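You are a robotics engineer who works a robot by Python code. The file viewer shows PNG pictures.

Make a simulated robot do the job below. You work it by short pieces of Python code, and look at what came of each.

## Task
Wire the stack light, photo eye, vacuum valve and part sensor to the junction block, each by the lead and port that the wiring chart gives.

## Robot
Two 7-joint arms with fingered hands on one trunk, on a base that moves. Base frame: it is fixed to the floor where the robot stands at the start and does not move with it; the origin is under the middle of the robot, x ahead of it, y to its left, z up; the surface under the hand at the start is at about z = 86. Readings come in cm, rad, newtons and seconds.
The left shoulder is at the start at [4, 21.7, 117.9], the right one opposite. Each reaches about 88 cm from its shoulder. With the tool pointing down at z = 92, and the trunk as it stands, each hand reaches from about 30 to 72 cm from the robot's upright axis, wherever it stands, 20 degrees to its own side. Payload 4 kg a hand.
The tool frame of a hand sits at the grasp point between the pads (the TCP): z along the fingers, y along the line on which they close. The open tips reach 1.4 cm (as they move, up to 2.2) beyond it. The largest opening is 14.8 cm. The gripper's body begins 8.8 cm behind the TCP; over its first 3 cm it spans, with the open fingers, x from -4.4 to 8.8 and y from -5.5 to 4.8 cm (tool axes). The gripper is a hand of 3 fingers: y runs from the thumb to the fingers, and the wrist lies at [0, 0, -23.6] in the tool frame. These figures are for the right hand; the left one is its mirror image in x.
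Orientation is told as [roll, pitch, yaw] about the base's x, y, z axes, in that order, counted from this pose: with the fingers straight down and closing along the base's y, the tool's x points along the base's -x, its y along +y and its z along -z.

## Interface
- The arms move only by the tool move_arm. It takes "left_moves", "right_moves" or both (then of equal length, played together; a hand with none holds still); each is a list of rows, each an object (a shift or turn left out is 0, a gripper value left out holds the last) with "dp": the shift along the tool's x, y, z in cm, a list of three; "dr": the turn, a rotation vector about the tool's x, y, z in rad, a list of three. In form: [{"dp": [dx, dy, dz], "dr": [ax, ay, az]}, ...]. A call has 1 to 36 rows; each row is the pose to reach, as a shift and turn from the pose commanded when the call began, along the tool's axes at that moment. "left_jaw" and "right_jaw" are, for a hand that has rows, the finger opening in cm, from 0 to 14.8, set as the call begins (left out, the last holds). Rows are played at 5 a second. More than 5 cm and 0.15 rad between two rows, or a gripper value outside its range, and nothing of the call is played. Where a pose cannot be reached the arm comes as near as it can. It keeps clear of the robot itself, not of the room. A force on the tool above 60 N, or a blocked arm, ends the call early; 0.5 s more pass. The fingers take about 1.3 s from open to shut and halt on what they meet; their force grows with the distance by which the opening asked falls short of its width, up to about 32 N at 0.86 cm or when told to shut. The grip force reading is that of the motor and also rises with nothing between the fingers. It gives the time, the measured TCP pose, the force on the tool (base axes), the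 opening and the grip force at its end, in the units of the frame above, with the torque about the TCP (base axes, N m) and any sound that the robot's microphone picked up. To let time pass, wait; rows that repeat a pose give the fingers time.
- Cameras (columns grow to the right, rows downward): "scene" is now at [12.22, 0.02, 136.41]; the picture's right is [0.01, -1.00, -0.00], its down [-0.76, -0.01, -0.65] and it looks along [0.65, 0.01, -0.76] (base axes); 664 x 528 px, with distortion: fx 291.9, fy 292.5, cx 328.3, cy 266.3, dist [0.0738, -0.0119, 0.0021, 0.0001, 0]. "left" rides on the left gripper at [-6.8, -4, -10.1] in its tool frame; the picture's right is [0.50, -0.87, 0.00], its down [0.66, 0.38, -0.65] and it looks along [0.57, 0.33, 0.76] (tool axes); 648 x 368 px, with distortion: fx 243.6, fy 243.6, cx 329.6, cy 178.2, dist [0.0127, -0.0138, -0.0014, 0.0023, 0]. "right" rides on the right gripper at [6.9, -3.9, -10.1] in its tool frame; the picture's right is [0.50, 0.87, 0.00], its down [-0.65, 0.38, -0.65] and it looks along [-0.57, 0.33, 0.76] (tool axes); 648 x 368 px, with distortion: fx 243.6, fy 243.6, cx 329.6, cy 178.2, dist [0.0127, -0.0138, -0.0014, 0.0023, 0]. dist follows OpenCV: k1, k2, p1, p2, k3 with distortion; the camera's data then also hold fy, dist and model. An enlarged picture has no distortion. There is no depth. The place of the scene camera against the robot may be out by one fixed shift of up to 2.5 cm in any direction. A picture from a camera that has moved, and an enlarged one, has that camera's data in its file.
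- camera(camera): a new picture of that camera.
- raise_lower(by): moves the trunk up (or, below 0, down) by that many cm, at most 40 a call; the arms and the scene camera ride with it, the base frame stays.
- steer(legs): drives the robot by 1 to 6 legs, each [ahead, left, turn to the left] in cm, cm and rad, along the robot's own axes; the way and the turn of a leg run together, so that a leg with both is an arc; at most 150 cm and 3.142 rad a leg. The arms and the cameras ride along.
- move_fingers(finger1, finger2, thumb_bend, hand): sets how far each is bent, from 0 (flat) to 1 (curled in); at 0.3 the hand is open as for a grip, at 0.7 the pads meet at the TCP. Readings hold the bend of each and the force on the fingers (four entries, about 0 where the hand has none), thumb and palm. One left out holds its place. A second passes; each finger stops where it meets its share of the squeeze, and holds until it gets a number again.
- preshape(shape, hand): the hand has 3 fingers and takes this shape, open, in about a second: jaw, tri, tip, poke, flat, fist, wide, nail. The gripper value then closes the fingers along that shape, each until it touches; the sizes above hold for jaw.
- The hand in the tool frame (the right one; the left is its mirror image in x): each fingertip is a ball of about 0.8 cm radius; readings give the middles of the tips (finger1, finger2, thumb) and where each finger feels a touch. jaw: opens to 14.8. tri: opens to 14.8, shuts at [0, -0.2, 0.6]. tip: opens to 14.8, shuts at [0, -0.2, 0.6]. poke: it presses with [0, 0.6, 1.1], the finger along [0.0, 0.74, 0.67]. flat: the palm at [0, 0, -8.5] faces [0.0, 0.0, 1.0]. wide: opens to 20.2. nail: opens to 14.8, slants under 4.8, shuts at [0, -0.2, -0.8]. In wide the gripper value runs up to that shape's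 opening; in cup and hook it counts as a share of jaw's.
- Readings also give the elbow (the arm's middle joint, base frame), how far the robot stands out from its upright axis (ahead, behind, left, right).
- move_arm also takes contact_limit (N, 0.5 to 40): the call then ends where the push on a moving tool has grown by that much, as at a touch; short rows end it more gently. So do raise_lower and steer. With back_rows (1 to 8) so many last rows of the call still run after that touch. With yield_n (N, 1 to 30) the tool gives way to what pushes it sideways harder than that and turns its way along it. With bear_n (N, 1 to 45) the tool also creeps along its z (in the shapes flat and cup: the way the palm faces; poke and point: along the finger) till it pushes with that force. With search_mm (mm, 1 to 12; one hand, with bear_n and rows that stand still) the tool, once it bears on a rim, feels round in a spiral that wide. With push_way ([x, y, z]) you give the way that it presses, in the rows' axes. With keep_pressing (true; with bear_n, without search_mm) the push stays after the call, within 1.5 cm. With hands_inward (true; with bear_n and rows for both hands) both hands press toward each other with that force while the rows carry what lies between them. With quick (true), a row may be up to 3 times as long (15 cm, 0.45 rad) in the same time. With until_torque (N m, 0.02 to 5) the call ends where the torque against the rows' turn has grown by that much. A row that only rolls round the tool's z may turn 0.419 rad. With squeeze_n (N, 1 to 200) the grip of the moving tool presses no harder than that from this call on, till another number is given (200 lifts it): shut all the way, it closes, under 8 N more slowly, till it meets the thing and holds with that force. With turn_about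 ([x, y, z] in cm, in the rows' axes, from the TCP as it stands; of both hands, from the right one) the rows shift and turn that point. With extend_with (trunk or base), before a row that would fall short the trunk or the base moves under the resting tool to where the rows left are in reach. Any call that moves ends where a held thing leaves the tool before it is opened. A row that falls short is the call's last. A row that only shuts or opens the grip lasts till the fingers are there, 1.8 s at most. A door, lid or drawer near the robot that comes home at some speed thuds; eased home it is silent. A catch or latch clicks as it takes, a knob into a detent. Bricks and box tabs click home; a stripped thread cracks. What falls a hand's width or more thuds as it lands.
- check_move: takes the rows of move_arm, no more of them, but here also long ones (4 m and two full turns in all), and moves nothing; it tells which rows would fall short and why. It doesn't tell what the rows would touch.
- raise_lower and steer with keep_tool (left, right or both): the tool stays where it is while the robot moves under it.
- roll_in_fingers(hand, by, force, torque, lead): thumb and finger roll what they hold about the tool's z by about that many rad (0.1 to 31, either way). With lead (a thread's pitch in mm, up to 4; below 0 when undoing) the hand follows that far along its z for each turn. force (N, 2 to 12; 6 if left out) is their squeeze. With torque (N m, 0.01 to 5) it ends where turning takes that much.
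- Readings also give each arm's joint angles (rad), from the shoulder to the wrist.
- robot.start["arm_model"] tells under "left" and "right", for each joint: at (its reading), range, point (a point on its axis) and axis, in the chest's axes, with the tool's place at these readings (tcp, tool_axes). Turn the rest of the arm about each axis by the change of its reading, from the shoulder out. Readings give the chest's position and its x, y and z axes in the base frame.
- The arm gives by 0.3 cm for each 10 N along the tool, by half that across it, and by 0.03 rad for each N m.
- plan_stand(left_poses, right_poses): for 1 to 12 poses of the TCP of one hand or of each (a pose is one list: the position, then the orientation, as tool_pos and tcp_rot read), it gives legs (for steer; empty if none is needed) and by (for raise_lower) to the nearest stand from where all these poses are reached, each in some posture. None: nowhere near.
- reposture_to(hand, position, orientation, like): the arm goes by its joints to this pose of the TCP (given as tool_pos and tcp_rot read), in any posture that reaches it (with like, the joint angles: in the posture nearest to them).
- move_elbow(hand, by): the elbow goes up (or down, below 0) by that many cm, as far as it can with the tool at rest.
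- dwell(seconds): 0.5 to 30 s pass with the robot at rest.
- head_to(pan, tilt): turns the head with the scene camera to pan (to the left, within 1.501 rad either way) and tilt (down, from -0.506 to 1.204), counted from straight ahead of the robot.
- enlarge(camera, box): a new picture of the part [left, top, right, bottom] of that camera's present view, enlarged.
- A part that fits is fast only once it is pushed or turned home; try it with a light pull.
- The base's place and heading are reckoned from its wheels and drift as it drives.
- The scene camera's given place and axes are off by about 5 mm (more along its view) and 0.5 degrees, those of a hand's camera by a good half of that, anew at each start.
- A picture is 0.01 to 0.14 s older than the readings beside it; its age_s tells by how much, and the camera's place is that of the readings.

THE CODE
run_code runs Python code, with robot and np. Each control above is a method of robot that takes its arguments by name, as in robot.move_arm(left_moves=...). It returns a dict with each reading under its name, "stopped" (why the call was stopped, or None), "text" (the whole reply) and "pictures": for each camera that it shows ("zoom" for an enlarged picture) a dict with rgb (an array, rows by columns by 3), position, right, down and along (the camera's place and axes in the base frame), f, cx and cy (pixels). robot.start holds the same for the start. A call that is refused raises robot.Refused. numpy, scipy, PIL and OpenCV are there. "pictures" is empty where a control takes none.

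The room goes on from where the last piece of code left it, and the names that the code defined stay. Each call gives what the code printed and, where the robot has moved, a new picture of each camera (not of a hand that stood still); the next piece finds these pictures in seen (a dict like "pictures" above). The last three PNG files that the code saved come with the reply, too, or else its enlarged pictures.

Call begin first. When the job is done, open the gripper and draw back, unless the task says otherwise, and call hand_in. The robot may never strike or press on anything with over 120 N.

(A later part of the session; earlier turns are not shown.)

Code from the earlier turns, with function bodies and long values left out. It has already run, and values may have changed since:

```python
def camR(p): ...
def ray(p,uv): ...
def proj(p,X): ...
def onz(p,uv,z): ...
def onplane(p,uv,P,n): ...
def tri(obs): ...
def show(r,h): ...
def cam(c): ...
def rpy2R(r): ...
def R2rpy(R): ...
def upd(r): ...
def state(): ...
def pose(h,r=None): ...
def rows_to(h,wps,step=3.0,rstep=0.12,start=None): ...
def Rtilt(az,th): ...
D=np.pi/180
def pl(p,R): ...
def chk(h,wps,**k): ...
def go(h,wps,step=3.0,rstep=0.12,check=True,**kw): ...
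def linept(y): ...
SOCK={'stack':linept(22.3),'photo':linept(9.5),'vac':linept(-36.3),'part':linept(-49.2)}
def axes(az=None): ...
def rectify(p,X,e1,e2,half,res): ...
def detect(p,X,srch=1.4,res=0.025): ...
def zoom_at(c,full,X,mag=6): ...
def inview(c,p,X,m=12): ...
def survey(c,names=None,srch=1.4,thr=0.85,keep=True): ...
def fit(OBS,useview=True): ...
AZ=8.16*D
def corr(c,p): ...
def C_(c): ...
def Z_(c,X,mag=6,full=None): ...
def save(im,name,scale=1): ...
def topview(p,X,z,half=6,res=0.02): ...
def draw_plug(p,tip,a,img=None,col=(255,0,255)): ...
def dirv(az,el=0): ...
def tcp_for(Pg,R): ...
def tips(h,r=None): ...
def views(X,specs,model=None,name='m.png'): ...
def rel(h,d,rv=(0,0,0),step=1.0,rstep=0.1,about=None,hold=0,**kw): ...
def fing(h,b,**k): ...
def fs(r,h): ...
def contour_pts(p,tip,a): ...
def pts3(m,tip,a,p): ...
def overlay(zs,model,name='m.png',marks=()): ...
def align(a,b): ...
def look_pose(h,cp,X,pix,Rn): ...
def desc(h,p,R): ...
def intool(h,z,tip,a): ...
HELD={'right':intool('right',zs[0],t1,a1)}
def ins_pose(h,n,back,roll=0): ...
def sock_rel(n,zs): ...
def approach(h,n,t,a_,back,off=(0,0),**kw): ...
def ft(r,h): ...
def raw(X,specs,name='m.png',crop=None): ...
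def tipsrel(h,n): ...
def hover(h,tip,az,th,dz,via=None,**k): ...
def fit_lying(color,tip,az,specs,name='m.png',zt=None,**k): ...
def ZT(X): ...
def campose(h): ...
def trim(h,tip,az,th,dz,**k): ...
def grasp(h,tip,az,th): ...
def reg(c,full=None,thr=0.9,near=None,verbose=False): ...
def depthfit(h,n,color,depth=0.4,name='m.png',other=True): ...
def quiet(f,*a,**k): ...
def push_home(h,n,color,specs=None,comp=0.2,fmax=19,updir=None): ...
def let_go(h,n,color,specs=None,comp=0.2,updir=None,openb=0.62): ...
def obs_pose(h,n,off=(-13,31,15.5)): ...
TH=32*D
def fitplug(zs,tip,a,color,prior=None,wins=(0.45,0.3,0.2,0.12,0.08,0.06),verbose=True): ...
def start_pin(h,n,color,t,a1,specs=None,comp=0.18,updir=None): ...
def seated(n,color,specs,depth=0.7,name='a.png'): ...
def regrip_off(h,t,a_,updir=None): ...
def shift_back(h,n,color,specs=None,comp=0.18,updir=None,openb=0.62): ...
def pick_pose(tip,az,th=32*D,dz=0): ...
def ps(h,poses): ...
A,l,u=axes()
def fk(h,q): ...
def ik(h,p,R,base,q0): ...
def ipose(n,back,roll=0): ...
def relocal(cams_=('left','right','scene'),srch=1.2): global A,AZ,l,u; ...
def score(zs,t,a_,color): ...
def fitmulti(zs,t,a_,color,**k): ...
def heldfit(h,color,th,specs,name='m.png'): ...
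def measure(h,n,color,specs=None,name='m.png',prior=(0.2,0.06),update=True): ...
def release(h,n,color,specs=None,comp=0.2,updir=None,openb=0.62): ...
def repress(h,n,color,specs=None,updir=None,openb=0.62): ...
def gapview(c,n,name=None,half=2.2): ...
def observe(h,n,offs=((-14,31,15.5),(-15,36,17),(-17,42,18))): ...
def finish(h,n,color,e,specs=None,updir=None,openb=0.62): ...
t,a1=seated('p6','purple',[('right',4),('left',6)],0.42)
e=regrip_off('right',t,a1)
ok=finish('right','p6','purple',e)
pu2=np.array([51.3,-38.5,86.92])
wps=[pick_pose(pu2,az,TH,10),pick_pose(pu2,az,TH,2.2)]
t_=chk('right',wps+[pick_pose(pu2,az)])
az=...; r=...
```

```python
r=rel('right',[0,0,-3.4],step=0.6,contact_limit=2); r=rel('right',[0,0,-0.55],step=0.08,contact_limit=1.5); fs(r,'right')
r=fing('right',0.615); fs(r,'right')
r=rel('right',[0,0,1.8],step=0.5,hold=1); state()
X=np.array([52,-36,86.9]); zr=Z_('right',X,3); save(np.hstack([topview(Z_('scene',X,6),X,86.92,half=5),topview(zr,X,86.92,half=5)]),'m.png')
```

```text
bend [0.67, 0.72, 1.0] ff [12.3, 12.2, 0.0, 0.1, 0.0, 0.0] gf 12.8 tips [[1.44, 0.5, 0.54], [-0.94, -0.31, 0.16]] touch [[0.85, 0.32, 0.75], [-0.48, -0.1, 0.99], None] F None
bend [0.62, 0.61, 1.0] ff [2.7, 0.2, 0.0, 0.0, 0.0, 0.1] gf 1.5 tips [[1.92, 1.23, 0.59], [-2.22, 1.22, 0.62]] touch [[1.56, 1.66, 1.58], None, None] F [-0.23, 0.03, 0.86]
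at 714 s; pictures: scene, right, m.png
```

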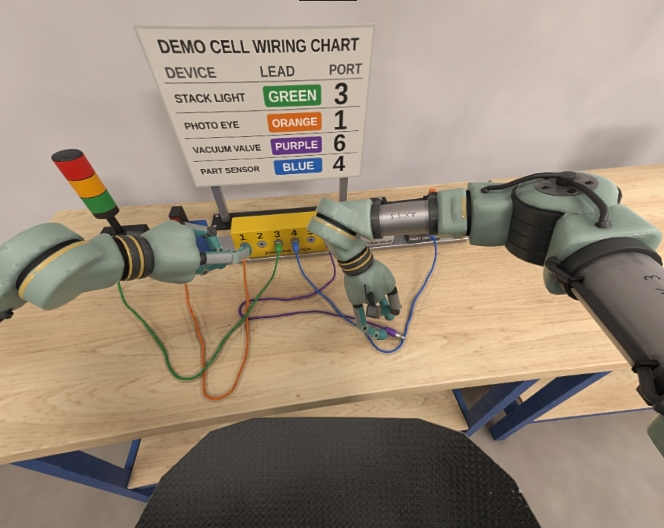

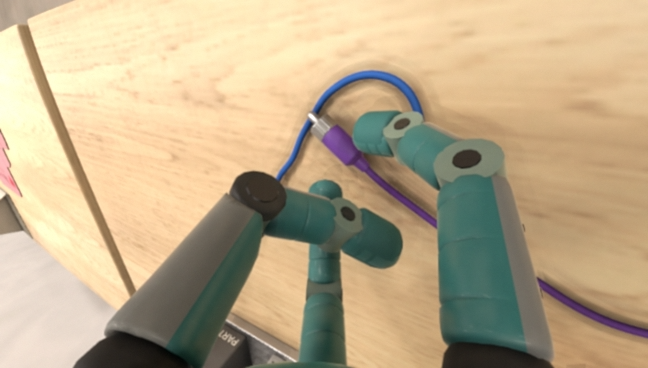

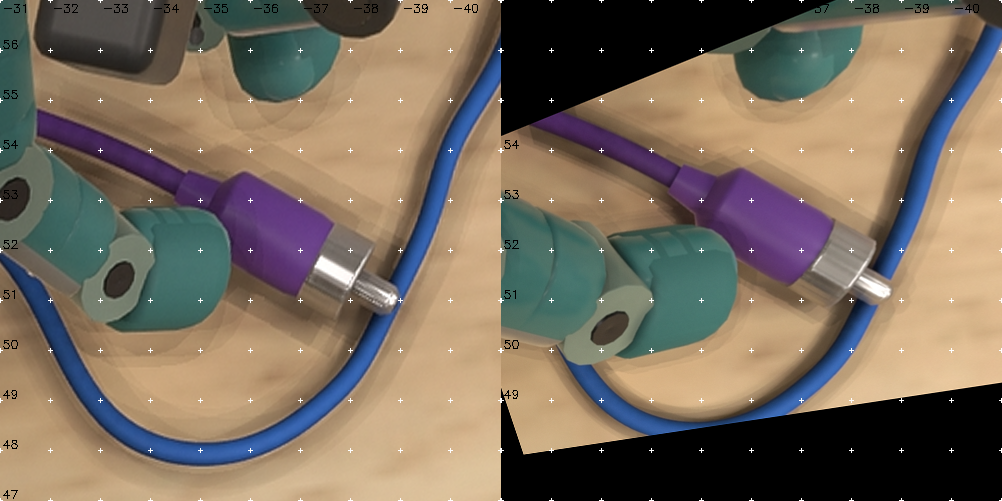

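```python
def grasp2(h,tip,az,th):
    r=fing(h,0.622)
    r=trim(h,tip,az,th,0.9,contact_limit=3)
    if r['stopped']: ft(r,h); return False
    r=rel(h,[0,0,-1.1],step=0.08,contact_limit=2); fs(r,h); print(tips(h)[:2,2],ZT(tip))
    for b in [0.64,0.66]:
        r=fing(h,b); fs(r,h)
    r=rel(h,[0,0,-0.15],step=0.05,hold=2,contact_limit=1.5); fs(r,h); print(tips(h)[:2,2])
    for b in [0.68,0.70,0.73,0.76,0.79]:
        r=fing(h,b); fs(r,h)
    return min(r[h+'_finger forces'][:2])>7
pu2=np.array([51.08,-38.8,86.92]); az=-119*D
tip,az=fit_lying('purple',pu2,az,[('right',3)],name='a.png'); print(tip-pu2)
if np.linalg.norm(tip-pu2)<0.6 and grasp2('right',tip,az,TH):
    r=rel('right',[0,0,4],step=0.8); fs(state(),'right')
    heldfit('right','purple',TH,[('right',3.5),('scene',6)])
    ip=ins_pose('right','vac',3.5); desc('right',*ip)
    way=[(np.array([58,-39,98.]),Rtilt(-70*D,28*D)),(ip[0]+[-4,-1,3],ip[1]),ip]
    print(chk('right',way+[ins_pose('right','vac',-2)]))
```

```text
fit tip [ 51.066 -38.76   86.918] az -118.6 el -0.0 n [44] med 0.011
[-0.014  0.04  -0.002]
trim [-0.23  -0.424 -0.782] [-0.006  0.003 -0.041]
!! stopped in row 14 (right hand): the force on the tool changed by as much as was asked; the commanded pose now lies on the row's line, as far along as the tool got
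bend [0.62, 0.62, 1.0] ff [0.8, 1.8, 0.0, 0.0, 0.0, 0.0] gf 1.4 tips [[2.04, 1.19, 0.58], [-1.96, 1.1, 0.6]] touch [[1.57, 1.59, 1.36], [-1.55, 1.36, 1.49], None] F None
[86.916 86.954] 86.9202789245942
bend [0.64, 0.64, 1.0] ff [0.0, 0.0, 0.0, 0.1, 0.0, 0.1] gf 0.0 tips [[1.66, 1.0, 0.63], [-1.71, 0.94, 0.6]] touch None F [-0.03, 0.03, 0.43]
bend [0.67, 0.66, 1.0] ff [2.8, 2.6, 0.0, 0.1, 0.0, 0.0] gf 2.5 tips [[1.28, 0.67, 0.61], [-1.47, 0.84, 0.61]] touch [[0.62, 0.91, 0.63], [-0.75, 0.81, 0.78], None] F [0.26, -0.03, 0.04]
!! stopped in row 5 (right hand): the force on the tool changed by as much as was asked; the commanded pose now lies on the row's line, as far along as the tool got
bend [0.66, 0.67, 1.0] ff [3.2, 2.7, 0.1, 0.0, 0.1, 0.0] gf 3.1 tips [[1.29, 0.89, 0.61], [-1.24, 0.68, 0.36]] touch [[0.71, 0.86, 0.69], [-0.67, 0.9, 0.63], None] F [0.33, 0.83, 1.17]
[86.923 87.246]
bend [0.67, 0.64, 1.0] ff [2.9, 2.9, 0.0, 0.0, 0.0, 0.0] gf 2.7 tips [[1.15, 1.05, 0.51], [-1.61, 0.93, 0.65]] touch [[0.45, 1.15, 0.71], [-1.1, 1.0, 0.89], None] F [0.15, 0.14, 2.55]
bend [0.7, 0.68, 1.0] ff [8.5, 9.0, 0.0, 0.1, 0.0, 0.1] gf 8.0 tips [[1.04, -0.54, 0.54], [-0.62, 0.93, 0.82]] touch [[0.83, -0.26, 1.26], [-0.25, 0.83, 1.05], None] F [0.37, -0.56, 3.36]
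bend [0.75, 0.69, 1.0] ff [6.2, 0.1, 0.0, 0.0, 0.0, 0.0] gf 3.1 tips [[-0.01, -0.25, 0.0], [-1.19, 0.07, 0.53]] touch [[-0.11, 0.21, 0.49], None, None] F [-0.13, -0.37, 2.59]
bend [0.74, 0.71, 1.0] ff [0.0, 0.1, 0.0, 0.0, 0.1, 0.0] gf 0.0 tips [[0.3, -0.04, 0.03], [-0.79, -0.12, 0.24]] touch None F [1.1, -0.8, 3.23]
bend [0.75, 0.73, 1.0] ff [0.0, 0.0, 0.0, 0.1, 0.0, 0.0] gf 0.0 tips [[0.26, -0.12, -0.17], [-0.72, -0.31, 0.14]] touch None F [0.21, -0.23, 0.47]
at 731 s; pictures: scene, right, a.png
```

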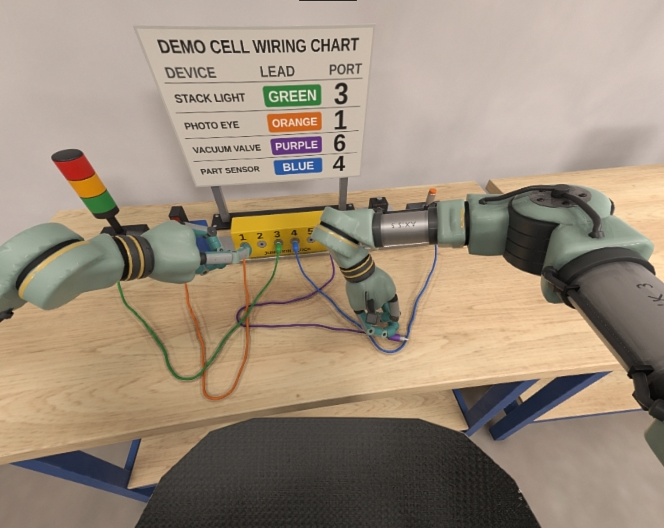

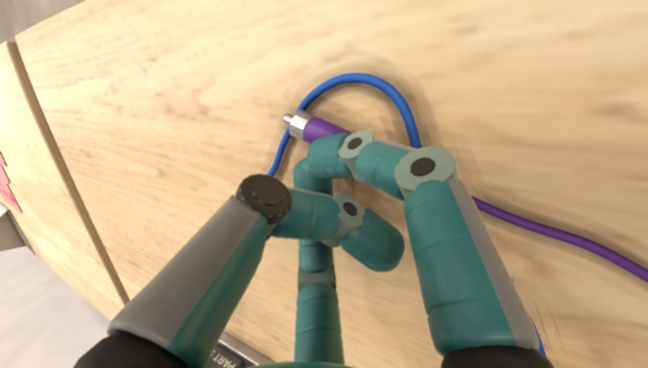

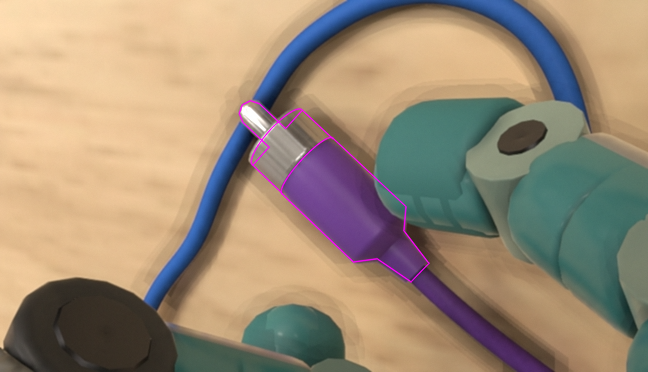

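```python
r=rel('right',[0,0,1.8],step=0.5,hold=1); r=fing('right',0.615); state()
X=np.array([52,-36,86.9]); zr=Z_('right',X,3); save(np.hstack([topview(Z_('scene',X,6),X,86.92,half=6),topview(zr,X,86.92,half=6)]),'m.png')
```

```text
at 734 s; pictures: scene, right, m.png
```

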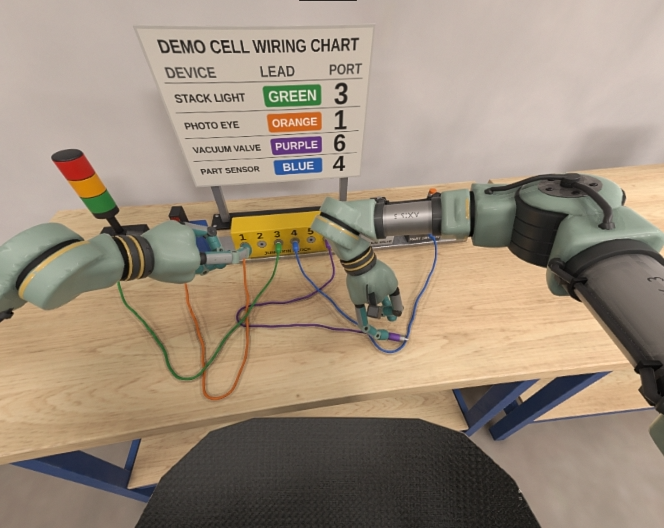

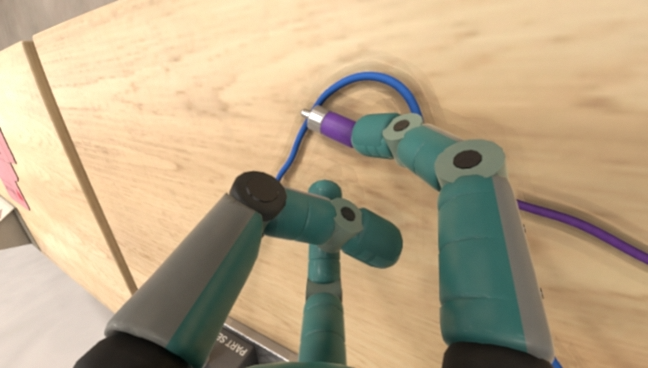

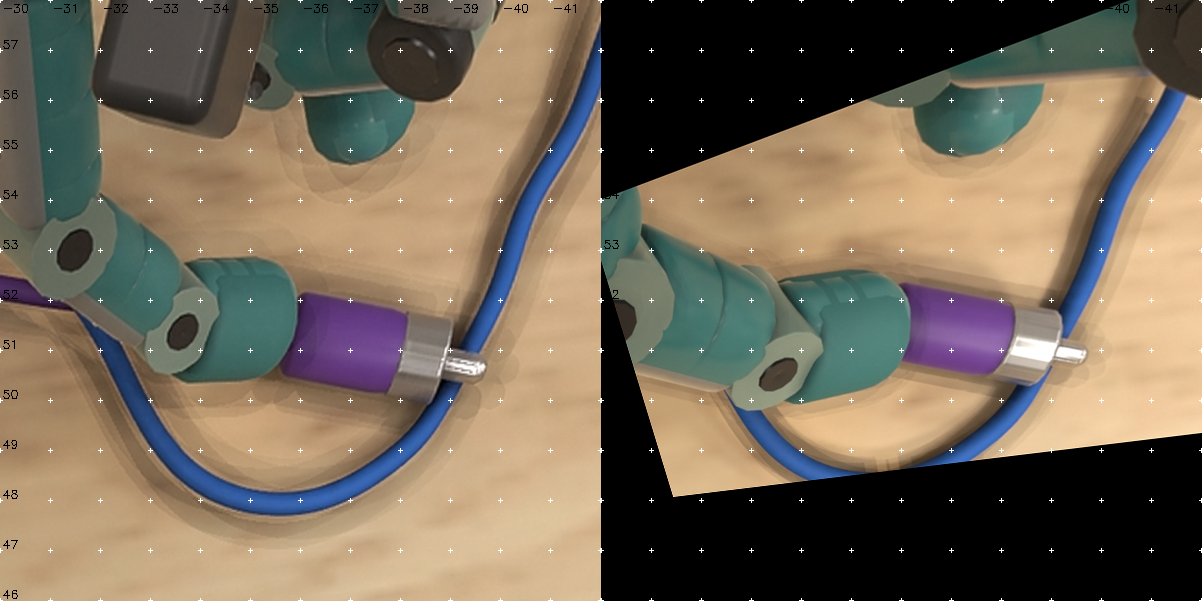

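```python
pu2=np.array([50.8,-39.7,86.92]); az=-100*D; TH2=29*D
r=rel('right',[0,0,1.0],step=0.5); r=trim('right',pu2,az,TH2,3.0); r=trim('right',pu2,az,TH2,2.0); state()
tip,az=fit_lying('purple',pu2,az,[('right',3)],name='a.png'); print(tip-pu2)
r=fing('right',0.622); r=trim('right',tip,az,TH2,0.9,contact_limit=3)
r=rel('right',[0,0,-1.1],step=0.08,contact_limit=2); fs(r,'right'); print(tips('right')[:2,2])
r=fing('right',0.64); fs(r,'right')
r=rel('right',[0,0,-0.25],step=0.05,hold=2,contact_limit=2.5); fs(r,'right'); print(tips('right')[:2,2])
state(); zs=views(tip-3*dirv(az),[('right',3),('scene',6)],(tip,dirv(az)))
```

```text
trim [-1.1   -0.736  0.194] [ 0.046 -0.015  0.319]
trim [-0.05  -0.061 -0.934] [ 0.    -0.004  0.001]
fit tip [ 50.834 -39.627  86.923] az -100.6 el -0.0 n [43] med 0.01
[0.034 0.073 0.003]
trim [ 0.061  0.134 -1.257] [ 0.001  0.003 -0.011]
!! stopped in row 13 (right hand): the force on the tool changed by as much as was asked; the commanded pose now lies on the row's line, as far along as the tool got
bend [0.62, 0.62, 1.0] ff [2.2, 1.4, 0.0, 0.0, 0.1, 0.0] gf 1.7 tips [[1.95, 1.16, 0.71], [-2.05, 1.2, 0.59]] touch [[1.61, 1.4, 1.67], [-1.56, 1.46, 1.49], None] F None
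[86.944 87.037]
bend [0.64, 0.64, 1.0] ff [0.0, 0.3, 0.0, 0.1, 0.1, 0.1] gf 0.3 tips [[1.61, 1.05, 0.61], [-1.7, 0.88, 0.61]] touch None F [-0.03, -0.24, 0.81]
!! stopped in row 7 (right hand): the force on the tool changed by as much as was asked; the commanded pose now lies on the row's line, as far along as the tool got
bend [0.64, 0.64, 1.0] ff [2.9, 3.8, 0.1, 0.1, 0.0, 0.0] gf 3.2 tips [[1.72, 0.92, 0.55], [-1.53, 0.91, 0.7]] touch [[1.35, 1.36, 1.58], [-1.19, 1.13, 1.53], None] F [-0.54, 0.22, 3.61]
[87.143 87.036]
at 748 s; pictures: scene, right, a.png, m.png
```

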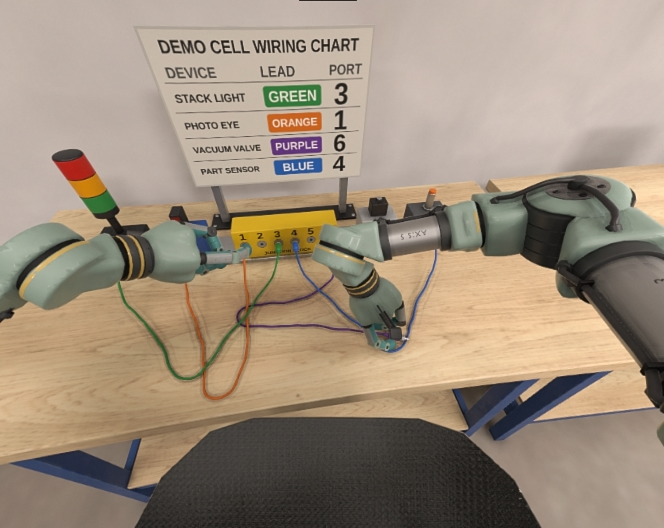

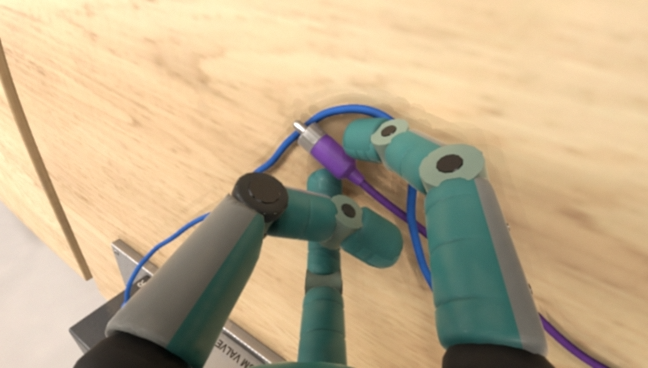

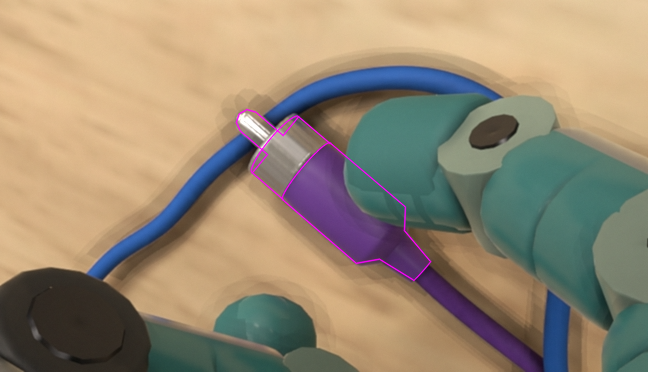

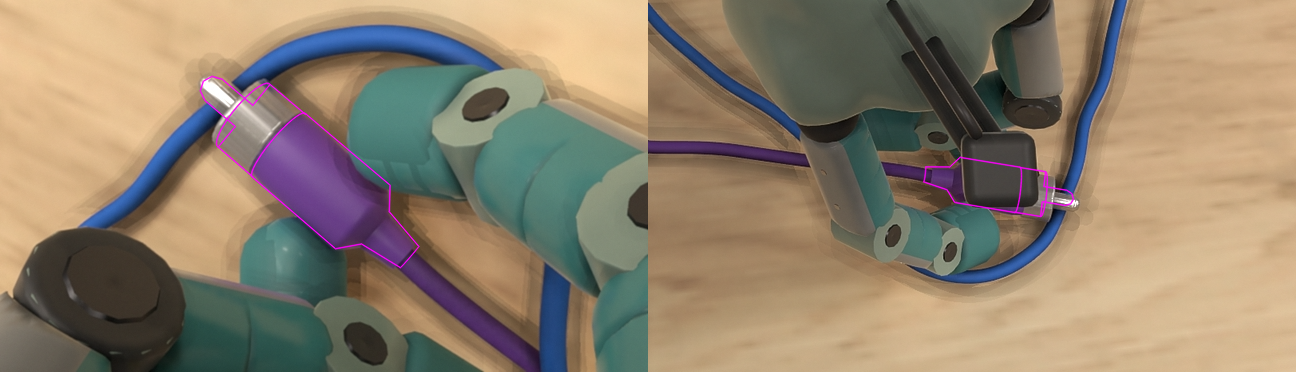

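```python
for b in [0.70,0.73,0.76,0.79]:
    r=fing('right',b); fs(r,'right')
if min(r['right_finger forces'][:2])>7:
    r=rel('right',[0,0,4],step=0.8); fs(state(),'right')
    heldfit('right','purple',TH2,[('right',3.5),('scene',6)])
```

```text
bend [0.65, 0.66, 1.0] ff [8.0, 4.1, 0.0, 0.0, 0.0, 0.1] gf 6.2 tips [[1.4, 0.52, 0.92], [-1.14, 0.41, 0.78]] touch [[0.98, 0.67, 1.41], [-0.59, 0.4, 0.96], None] F [0.38, 1.31, 4.76]
bend [0.67, 0.67, 1.0] ff [7.1, 7.2, 0.0, 0.2, 0.0, 0.0] gf 7.3 tips [[1.32, 0.38, 0.71], [-1.22, 0.24, 0.67]] touch [[0.7, 0.41, 0.77], [-0.69, 0.39, 0.81], None] F [0.3, 0.83, 1.47]
bend [0.68, 0.69, 1.0] ff [9.5, 9.8, 0.0, 0.1, 0.1, 0.0] gf 9.9 tips [[1.33, 0.22, 0.61], [-1.17, 0.08, 0.64]] touch [[0.71, 0.22, 0.68], [-0.69, 0.21, 0.71], None] F [0.32, 0.17, -0.42]
bend [0.68, 0.69, 1.0] ff [11.5, 11.4, 0.0, 0.1, 0.0, 0.0] gf 11.3 tips [[1.26, 0.03, 0.61], [-1.23, -0.03, 0.51]] touch [[0.71, 0.1, 0.69], [-0.67, 0.1, 0.63], None] F [-0.16, -0.05, -0.08]
bend [0.68, 0.69, 1.0] ff [11.4, 11.3, 0.0, 0.0, 0.1, 0.0] gf 11.0 tips [[1.26, 0.03, 0.61], [-1.23, -0.03, 0.51]] touch [[0.74, 0.13, 0.7], [-0.68, 0.09, 0.63], None] F [0.36, 0.31, -0.12]
fit score 55.0 [ 51.167 -40.751  90.853] az -100.8 el 9.2
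(array([-0.509, -2.844,  2.653]), array([ 0.006, -0.941,  0.339]))
at 754 s; pictures: scene, right, m.png
```

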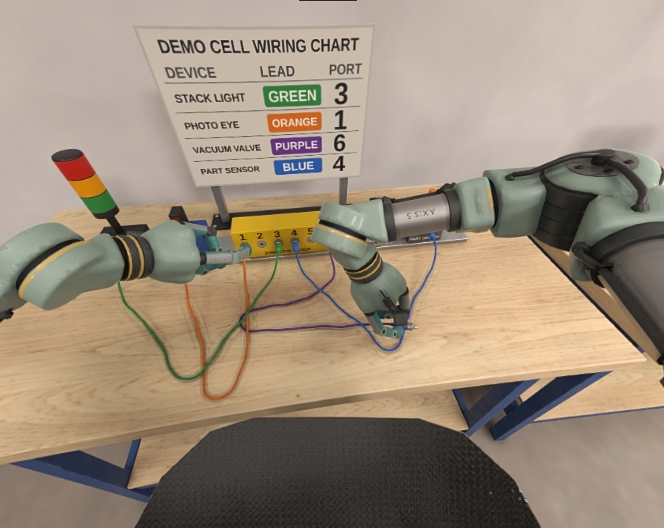

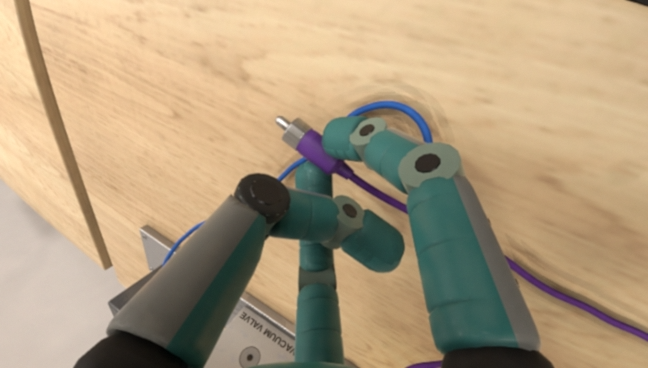

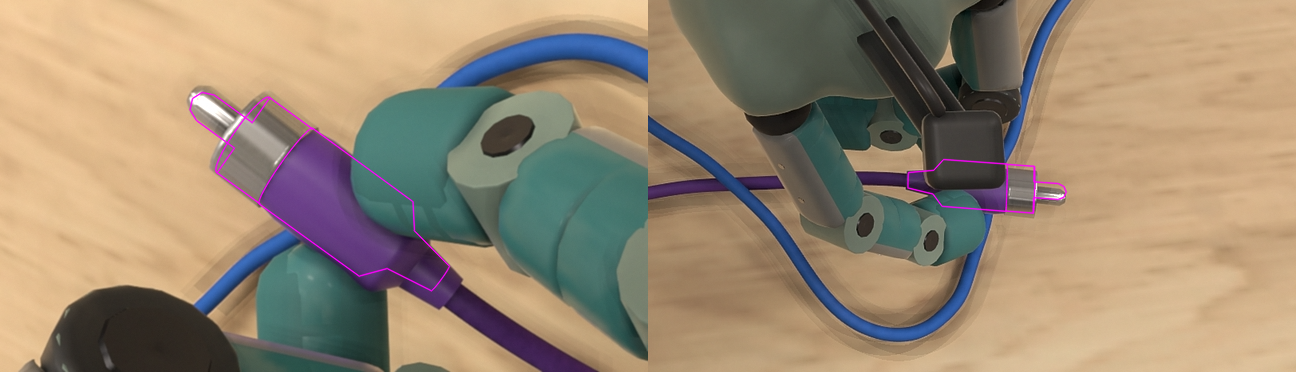

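```python
p,R=campose('right'); tt=np.array([0.0,-2.85,2.0]); at=np.array([0,-0.915,0.40]); at/=np.linalg.norm(at)
z=Z_('right',p+R@(tt-2.3*at),3.5); t,a1=fitmulti([z],p+R@tt,R@at,'purple',prior=(0.12,0.04)); overlay([z],(t,a1),'m.png'); HELD['right']=intool('right',z,t,a1); print(HELD['right'])
ip=ins_pose('right','vac',3.8); desc('right',*ip)
way=[(np.array([58,-40,96.]),Rtilt(-65*D,27*D)),(ip[0]+[-4,-1,3],ip[1]),ip]
t_=chk('right',way+[ins_pose('right','vac',-2)]); print(t_)
if t_.startswith('every'):
    r=go('right',way[:2],step=1.2,rstep=0.07); fs(r,'right'); print(r['right_force'])
    r=go('right',[ip],step=1.0,contact_limit=3); fs(r,'right')
    observe('left','vac',offs=((-14,32,17),(-15,36,18)))
    t,a1=measure('right','vac','purple',name='a.png')
```

```text
fit score 36.7 [ 50.822 -40.404  91.422] az -100.0 el 4.9
(array([-0.109, -2.876,  2.019]), array([-0.008, -0.913,  0.409]))
right tcp [ 70.43  -37.234  92.388] z [ 0.405  0.055 -0.913] wrist [ 60.874 -38.53  113.928] cam [ 70.46  -43.888 102.898]
every row is in reach
right fingertips at the last pose, as now bent (base frame): [[76.4, -37.6, 91.9], [76.2, -35.1, 92.0], [72.0, -36.9, 95.0]]
bend [0.68, 0.69, 1.0] ff [11.2, 11.1, 0.0, 0.1, 0.0, 0.1] gf 10.9 tips [[1.28, 0.07, 0.68], [-1.23, -0.03, 0.51]] touch [[0.73, 0.04, 0.66], [-0.68, 0.01, 0.56], None] F None
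[0.6, -0.1, -0.3]
bend [0.68, 0.69, 1.0] ff [11.3, 11.3, 0.1, 0.0, 0.1, 0.0] gf 11.6 tips [[1.28, 0.07, 0.68], [-1.23, -0.03, 0.51]] touch [[0.72, 0.05, 0.63], [-0.7, 0.04, 0.66], None] F None
left tcp [ 61.526 -18.145 104.772] z [ 0.665 -0.546 -0.509] wrist [ 45.829  -5.256 116.792] cam [ 59.163  -6.447 108.721]
(-14, 32, 17) -8 30
fit score 54.8 [ 73.761 -36.761  91.884] az 6.7 el 1.4
   [('right', array([0.  , 0.17, 0.04])), ('left', array([ 0.08, -0.02,  0.13]))] tip rel socket: along -3.89 left -0.09 up 0.16 | yaw err -1.6 el 1.4
at 765 s; pictures: scene, right, left, m.png, a.png
```

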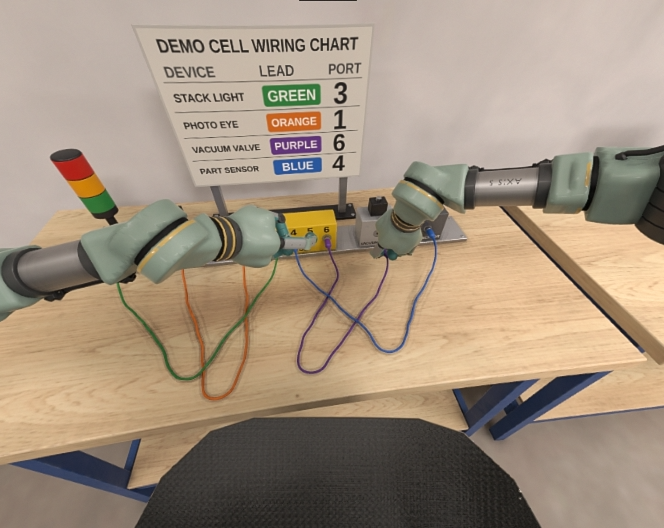

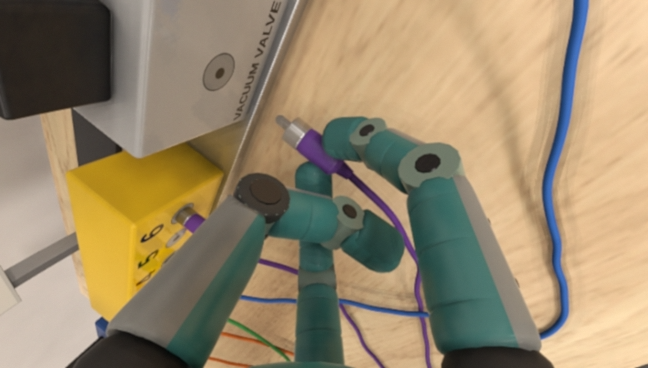

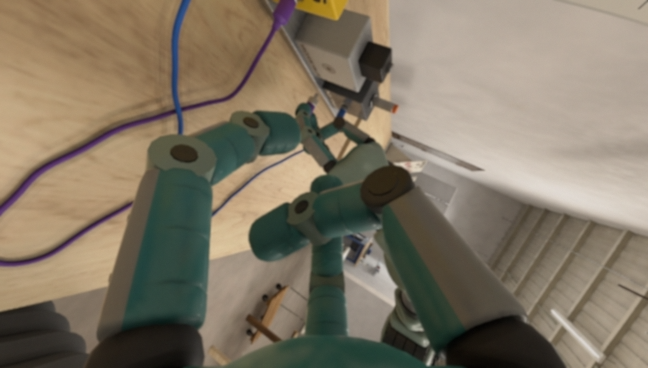

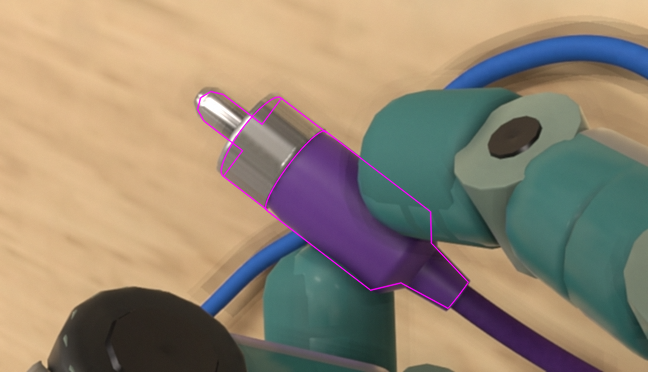

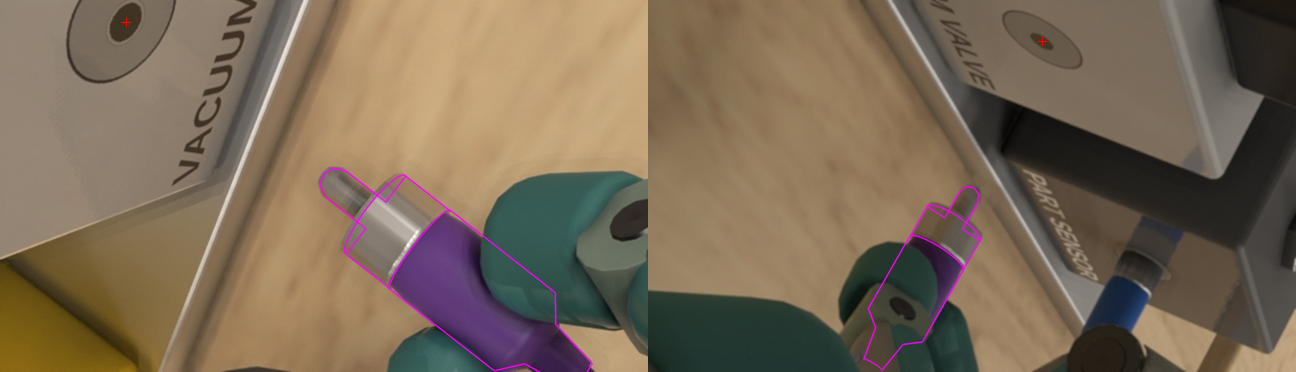

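```python
dep=start_pin('right','vac','purple',t,a1); print(dep)
if dep and dep>0.36:
    t,a1,e=shift_back('right','vac','purple'); print(tipsrel('right','vac'))
```

```text
fit score 54.2 [ 76.864 -36.183  91.714] az 8.2 el -0.6
   [('right', array([0.04, 0.07, 0.06])), ('left', array([ 0.07, -0.03,  0.13]))] tip rel socket: along -0.73 left 0.04 up -0.01 | yaw err 0.0 el -0.6
F a,l,u [ 0.2  0.2 -0.1] p a,l,u [ 67.85 -46.9   92.35] ff [11.3, 11.2] tips [[1.28, 0.07, 0.68], [-1.23, -0.03, 0.51]] []
F a,l,u [-0.1  0.1 -0.2] p a,l,u [ 68.29 -46.87  92.25] ff [11.1, 11.3] tips [[1.28, 0.07, 0.68], [-1.23, -0.03, 0.51]] []
F a,l,u [-1.3 -0.1 -0.5] p a,l,u [ 68.46 -46.83  92.34] ff [11.2, 11.0] tips [[1.28, 0.07, 0.68], [-1.23, -0.03, 0.51]] []
F a,l,u [-4.1  0.4 -0.1] p a,l,u [ 68.65 -46.93  92.41] ff [11.2, 11.6] tips [[1.17, 0.19, 0.65], [-1.24, 0.21, 0.47]] []
F a,l,u [-5.8  0.   0. ] p a,l,u [ 68.93 -46.95  92.35] ff [11.5, 11.7] tips [[1.18, 0.34, 0.6], [-1.24, 0.2, 0.48]] []
F a,l,u [-8.2  0.3  0.3] p a,l,u [ 69.07 -46.96  92.5 ] ff [11.6, 11.8] tips [[1.3, 0.47, 0.68], [-1.2, 0.24, 0.42]] []
F a,l,u [-9.8  0.5  0.7] p a,l,u [ 69.17 -47.03  92.59] ff [11.8, 12.2] tips [[1.15, 0.47, 0.62], [-1.21, 0.36, 0.64]] []
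   own cam: depth 0.60 left -0.00 yaw -0.2 el 0.1
0.600344444185549
F a,l,u [-4.9 -0.   0. ] p a,l,u [ 69.06 -46.94  92.46] ff [10.7, 10.6] tips [[1.22, 0.39, 0.65], [-1.19, 0.3, 0.48]] []
F a,l,u [-0.9 -0.2  0.1] p a,l,u [ 69.12 -46.94  92.57] ff [0.1, 0.0] tips [[1.95, 1.18, 0.53], [-2.02, 1.04, 0.62]] []
F a,l,u [ 0.  -0.   0.1] p a,l,u [ 67.55 -46.99  92.53] ff [0.1, 0.0] tips [[1.95, 1.18, 0.53], [-2.02, 1.04, 0.62]] []
fit tip [ 77.999 -36.051  91.704] az 8.0 el -0.7 n [45, 44] med 0.014
depth 0.41 [0.43 0.39] [np.False_, np.False_] left 0.01 up -0.02 yaw -0.2 el -0.7
regrip offset [0.06 0.02 0.22]
[-4.886 -0.128 -0.153]
at 783 s; pictures: scene, right, m.png, a.png
```

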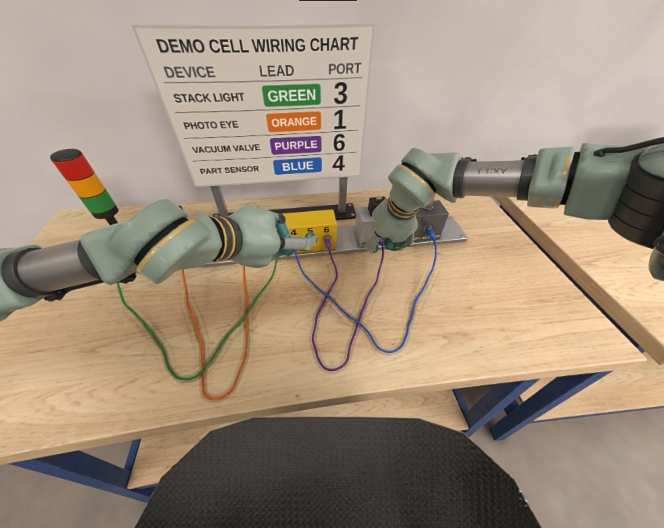

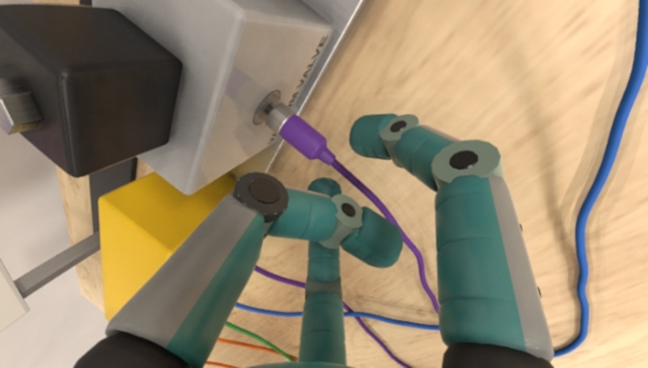

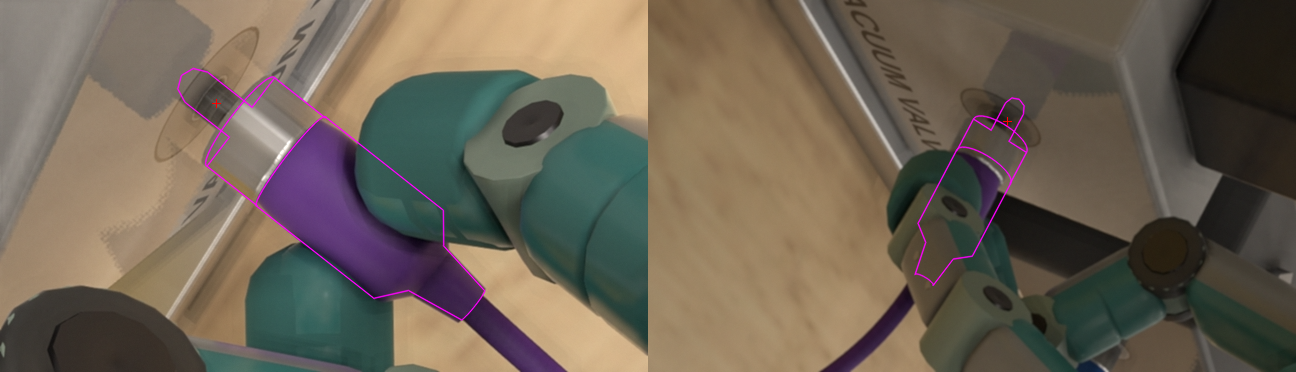

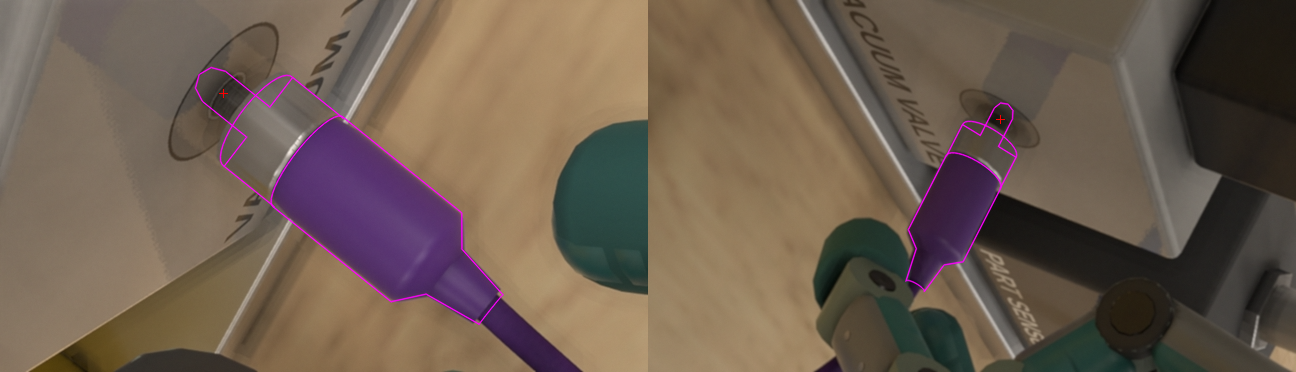

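```python
ok=finish('right','vac','purple',0.05*A+0.1*l+0.02*u); print(ok)
```

```text
F a,l,u [-0.1  0.1  0. ] p a,l,u [ 67.6  -46.93  92.58] ff [0.1, 0.5] tips [[1.08, 0.64, 0.63], [-1.11, 0.6, 0.59]] []
F a,l,u [-3.7  0.2  0.1] p a,l,u [ 67.25 -46.94  92.52] ff [6.7, 7.0] tips [[0.79, 0.12, 0.55], [-0.81, 0.23, 0.5]] []
F a,l,u [-4.8  0.1  0.1] p a,l,u [ 67.28 -46.93  92.5 ] ff [7.1, 7.3] tips [[0.87, 0.25, 0.33], [-0.88, 0.13, 0.3]] []
   depth 0.39 yaw 0.3 el -3.1 F -4.8
F a,l,u [-7.5  0.3  0.2] p a,l,u [ 67.62 -46.78  92.31] ff [8.0, 8.1] tips [[0.91, 0.37, 0.36], [-0.76, 0.32, 0.38]] []
   depth 0.47 yaw -0.8 el -0.8 F -7.5
F a,l,u [-9.   0.9  0.1] p a,l,u [ 67.86 -46.78  92.35] ff [9.2, 10.3] tips [[0.86, 0.47, 0.36], [-0.83, 0.38, 0.4]] []
   depth 0.47 yaw -1.4 el 3.1 F -9.0
F a,l,u [-11.2   0.9  -0.2] p a,l,u [ 68.11 -46.91  92.47] ff [9.8, 11.2] tips [[0.61, 0.71, 0.39], [-0.84, 0.62, 0.41]] []
   depth 0.46 yaw -0.2 el 2.7 F -11.2
F a,l,u [-10.1   0.5  -0.6] p a,l,u [ 68.67 -46.91  92.64] ff [9.6, 10.0] tips [[0.61, 0.71, 0.39], [-0.79, 0.71, 0.48]] ['heard: snap']
   depth 0.83 yaw -0.5 el 0.4 F -10.1
F a,l,u [-13.9  -0.2  -0.7] p a,l,u [ 68.74 -46.98  92.92] ff [11.8, 12.4] tips [[0.87, 0.73, 0.55], [-0.79, 0.79, 0.47]] []
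   depth 0.97 yaw 0.1 el -0.6 F -13.9
F a,l,u [-6.8  0.1 -1.3] p a,l,u [ 68.39 -46.9   92.69] ff [8.8, 9.8] tips [[0.78, 0.51, 0.37], [-0.79, 0.47, 0.42]] []
F a,l,u [-1.2 -0.  -0.4] p a,l,u [ 68.75 -46.93  92.92] ff [0.0, 0.0] tips [[2.04, 1.07, 0.62], [-2.0, 1.13, 0.54]] []
F a,l,u [ 0.6  0.4 -0.5] p a,l,u [ 67.51 -47.07  94.35] ff [0.0, 0.1] tips [[2.04, 1.07, 0.62], [-2.0, 1.13, 0.54]] []
fit tip [ 78.485 -35.985  91.693] az 8.5 el -0.8 n [43, 30] med 0.013
depth 0.90 [0.88 0.94] [np.False_, np.False_] left 0.00 up -0.03 yaw 0.3 el -0.8
True
at 800 s; pictures: scene, right, a.png
```

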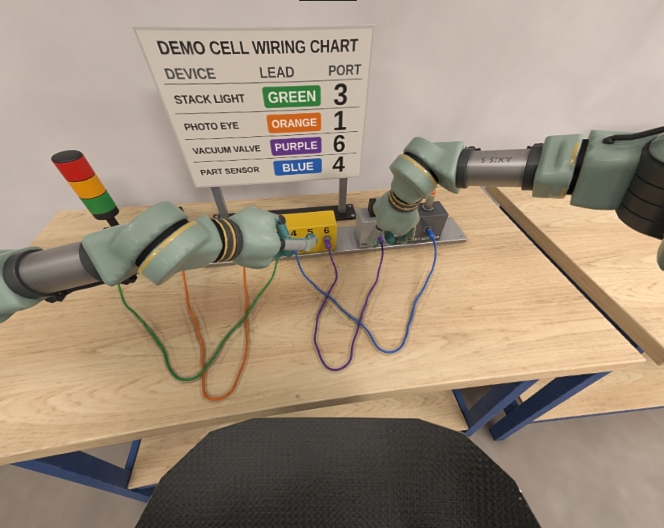

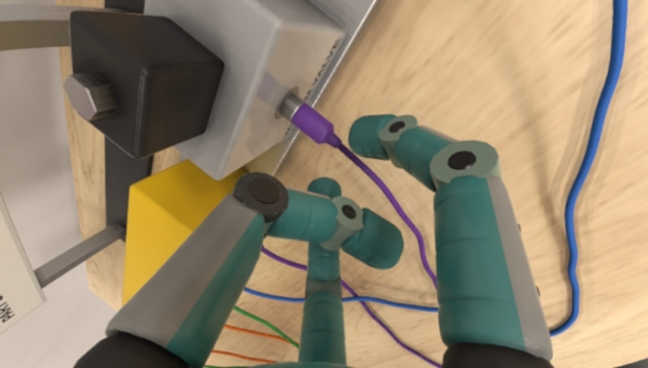

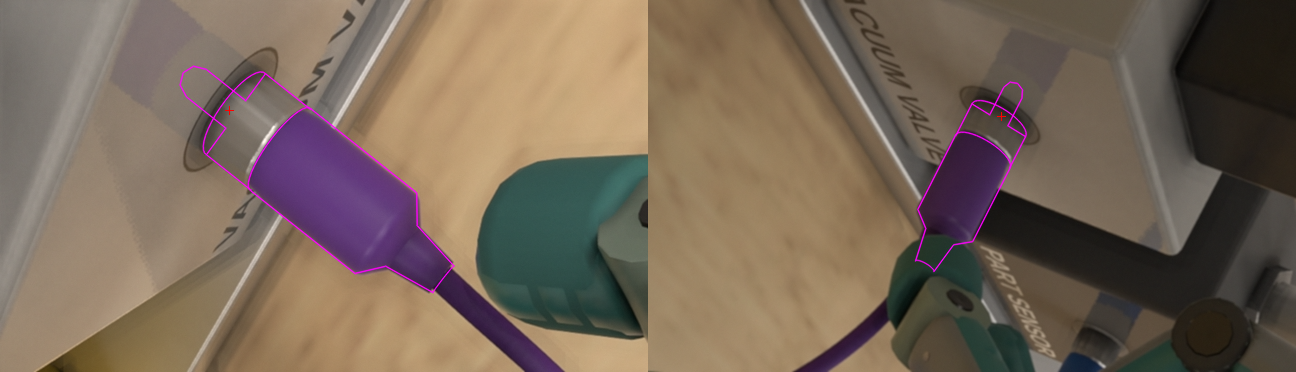

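```python
r=rel('right',-3*A+9*u,step=1.5)
r=go('left',[(np.array([54,0,106.]),Rtilt(AZ,30*D))])
Rn=Rtilt(AZ,27*D); ims={}
def inspect_from(h,n,lat,back=4.5,up=12):
    P=SOCK[n]-back*A+lat*l+up*u; t_=chk(h,[(P,Rn)])
    if not t_.startswith('every'): print(n,t_); return False
    go(h,[(P,Rn)],step=2,contact_limit=5); state(); return True
if inspect_from('right','part',1.0,5,13): ims['part']=gapview('right','part')
if inspect_from('right','vac',1.0): ims['vac']=gapview('right','vac')
if inspect_from('right','p6',1.0,3.5,11): ims['p6']=gapview('right','p6')
if inspect_from('right','p4',2.5,3.5,11):
    ims['p4']=gapview('right','p4'); ims['p3']=gapview('right','p3')
r=go('right',[(np.array([58,-35,106.]),Rn)])
if inspect_from('left','p1',-1.0,3.5,11): ims['p1']=gapview('left','p1')
if inspect_from('left','photo',-2.0,5.5,13): ims['photo']=gapview('left','photo')
r=go('left',[(SOCK['photo']-9*A+12*u,Rn)])
if inspect_from('left','stack',-1.0,7,10): ims['stack']=gapview('left','stack')
L=[ims[n] for n in ['stack','photo','p1','p3','p4','p6','vac','part'] if n in ims]; L+=[np.zeros_like(L[0])]*(8-len(L))
save(np.vstack([np.hstack(L[:4]),np.hstack(L[4:])]),'m.png')
```

```text
at 853 s; pictures: scene, right, left, m.png
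```

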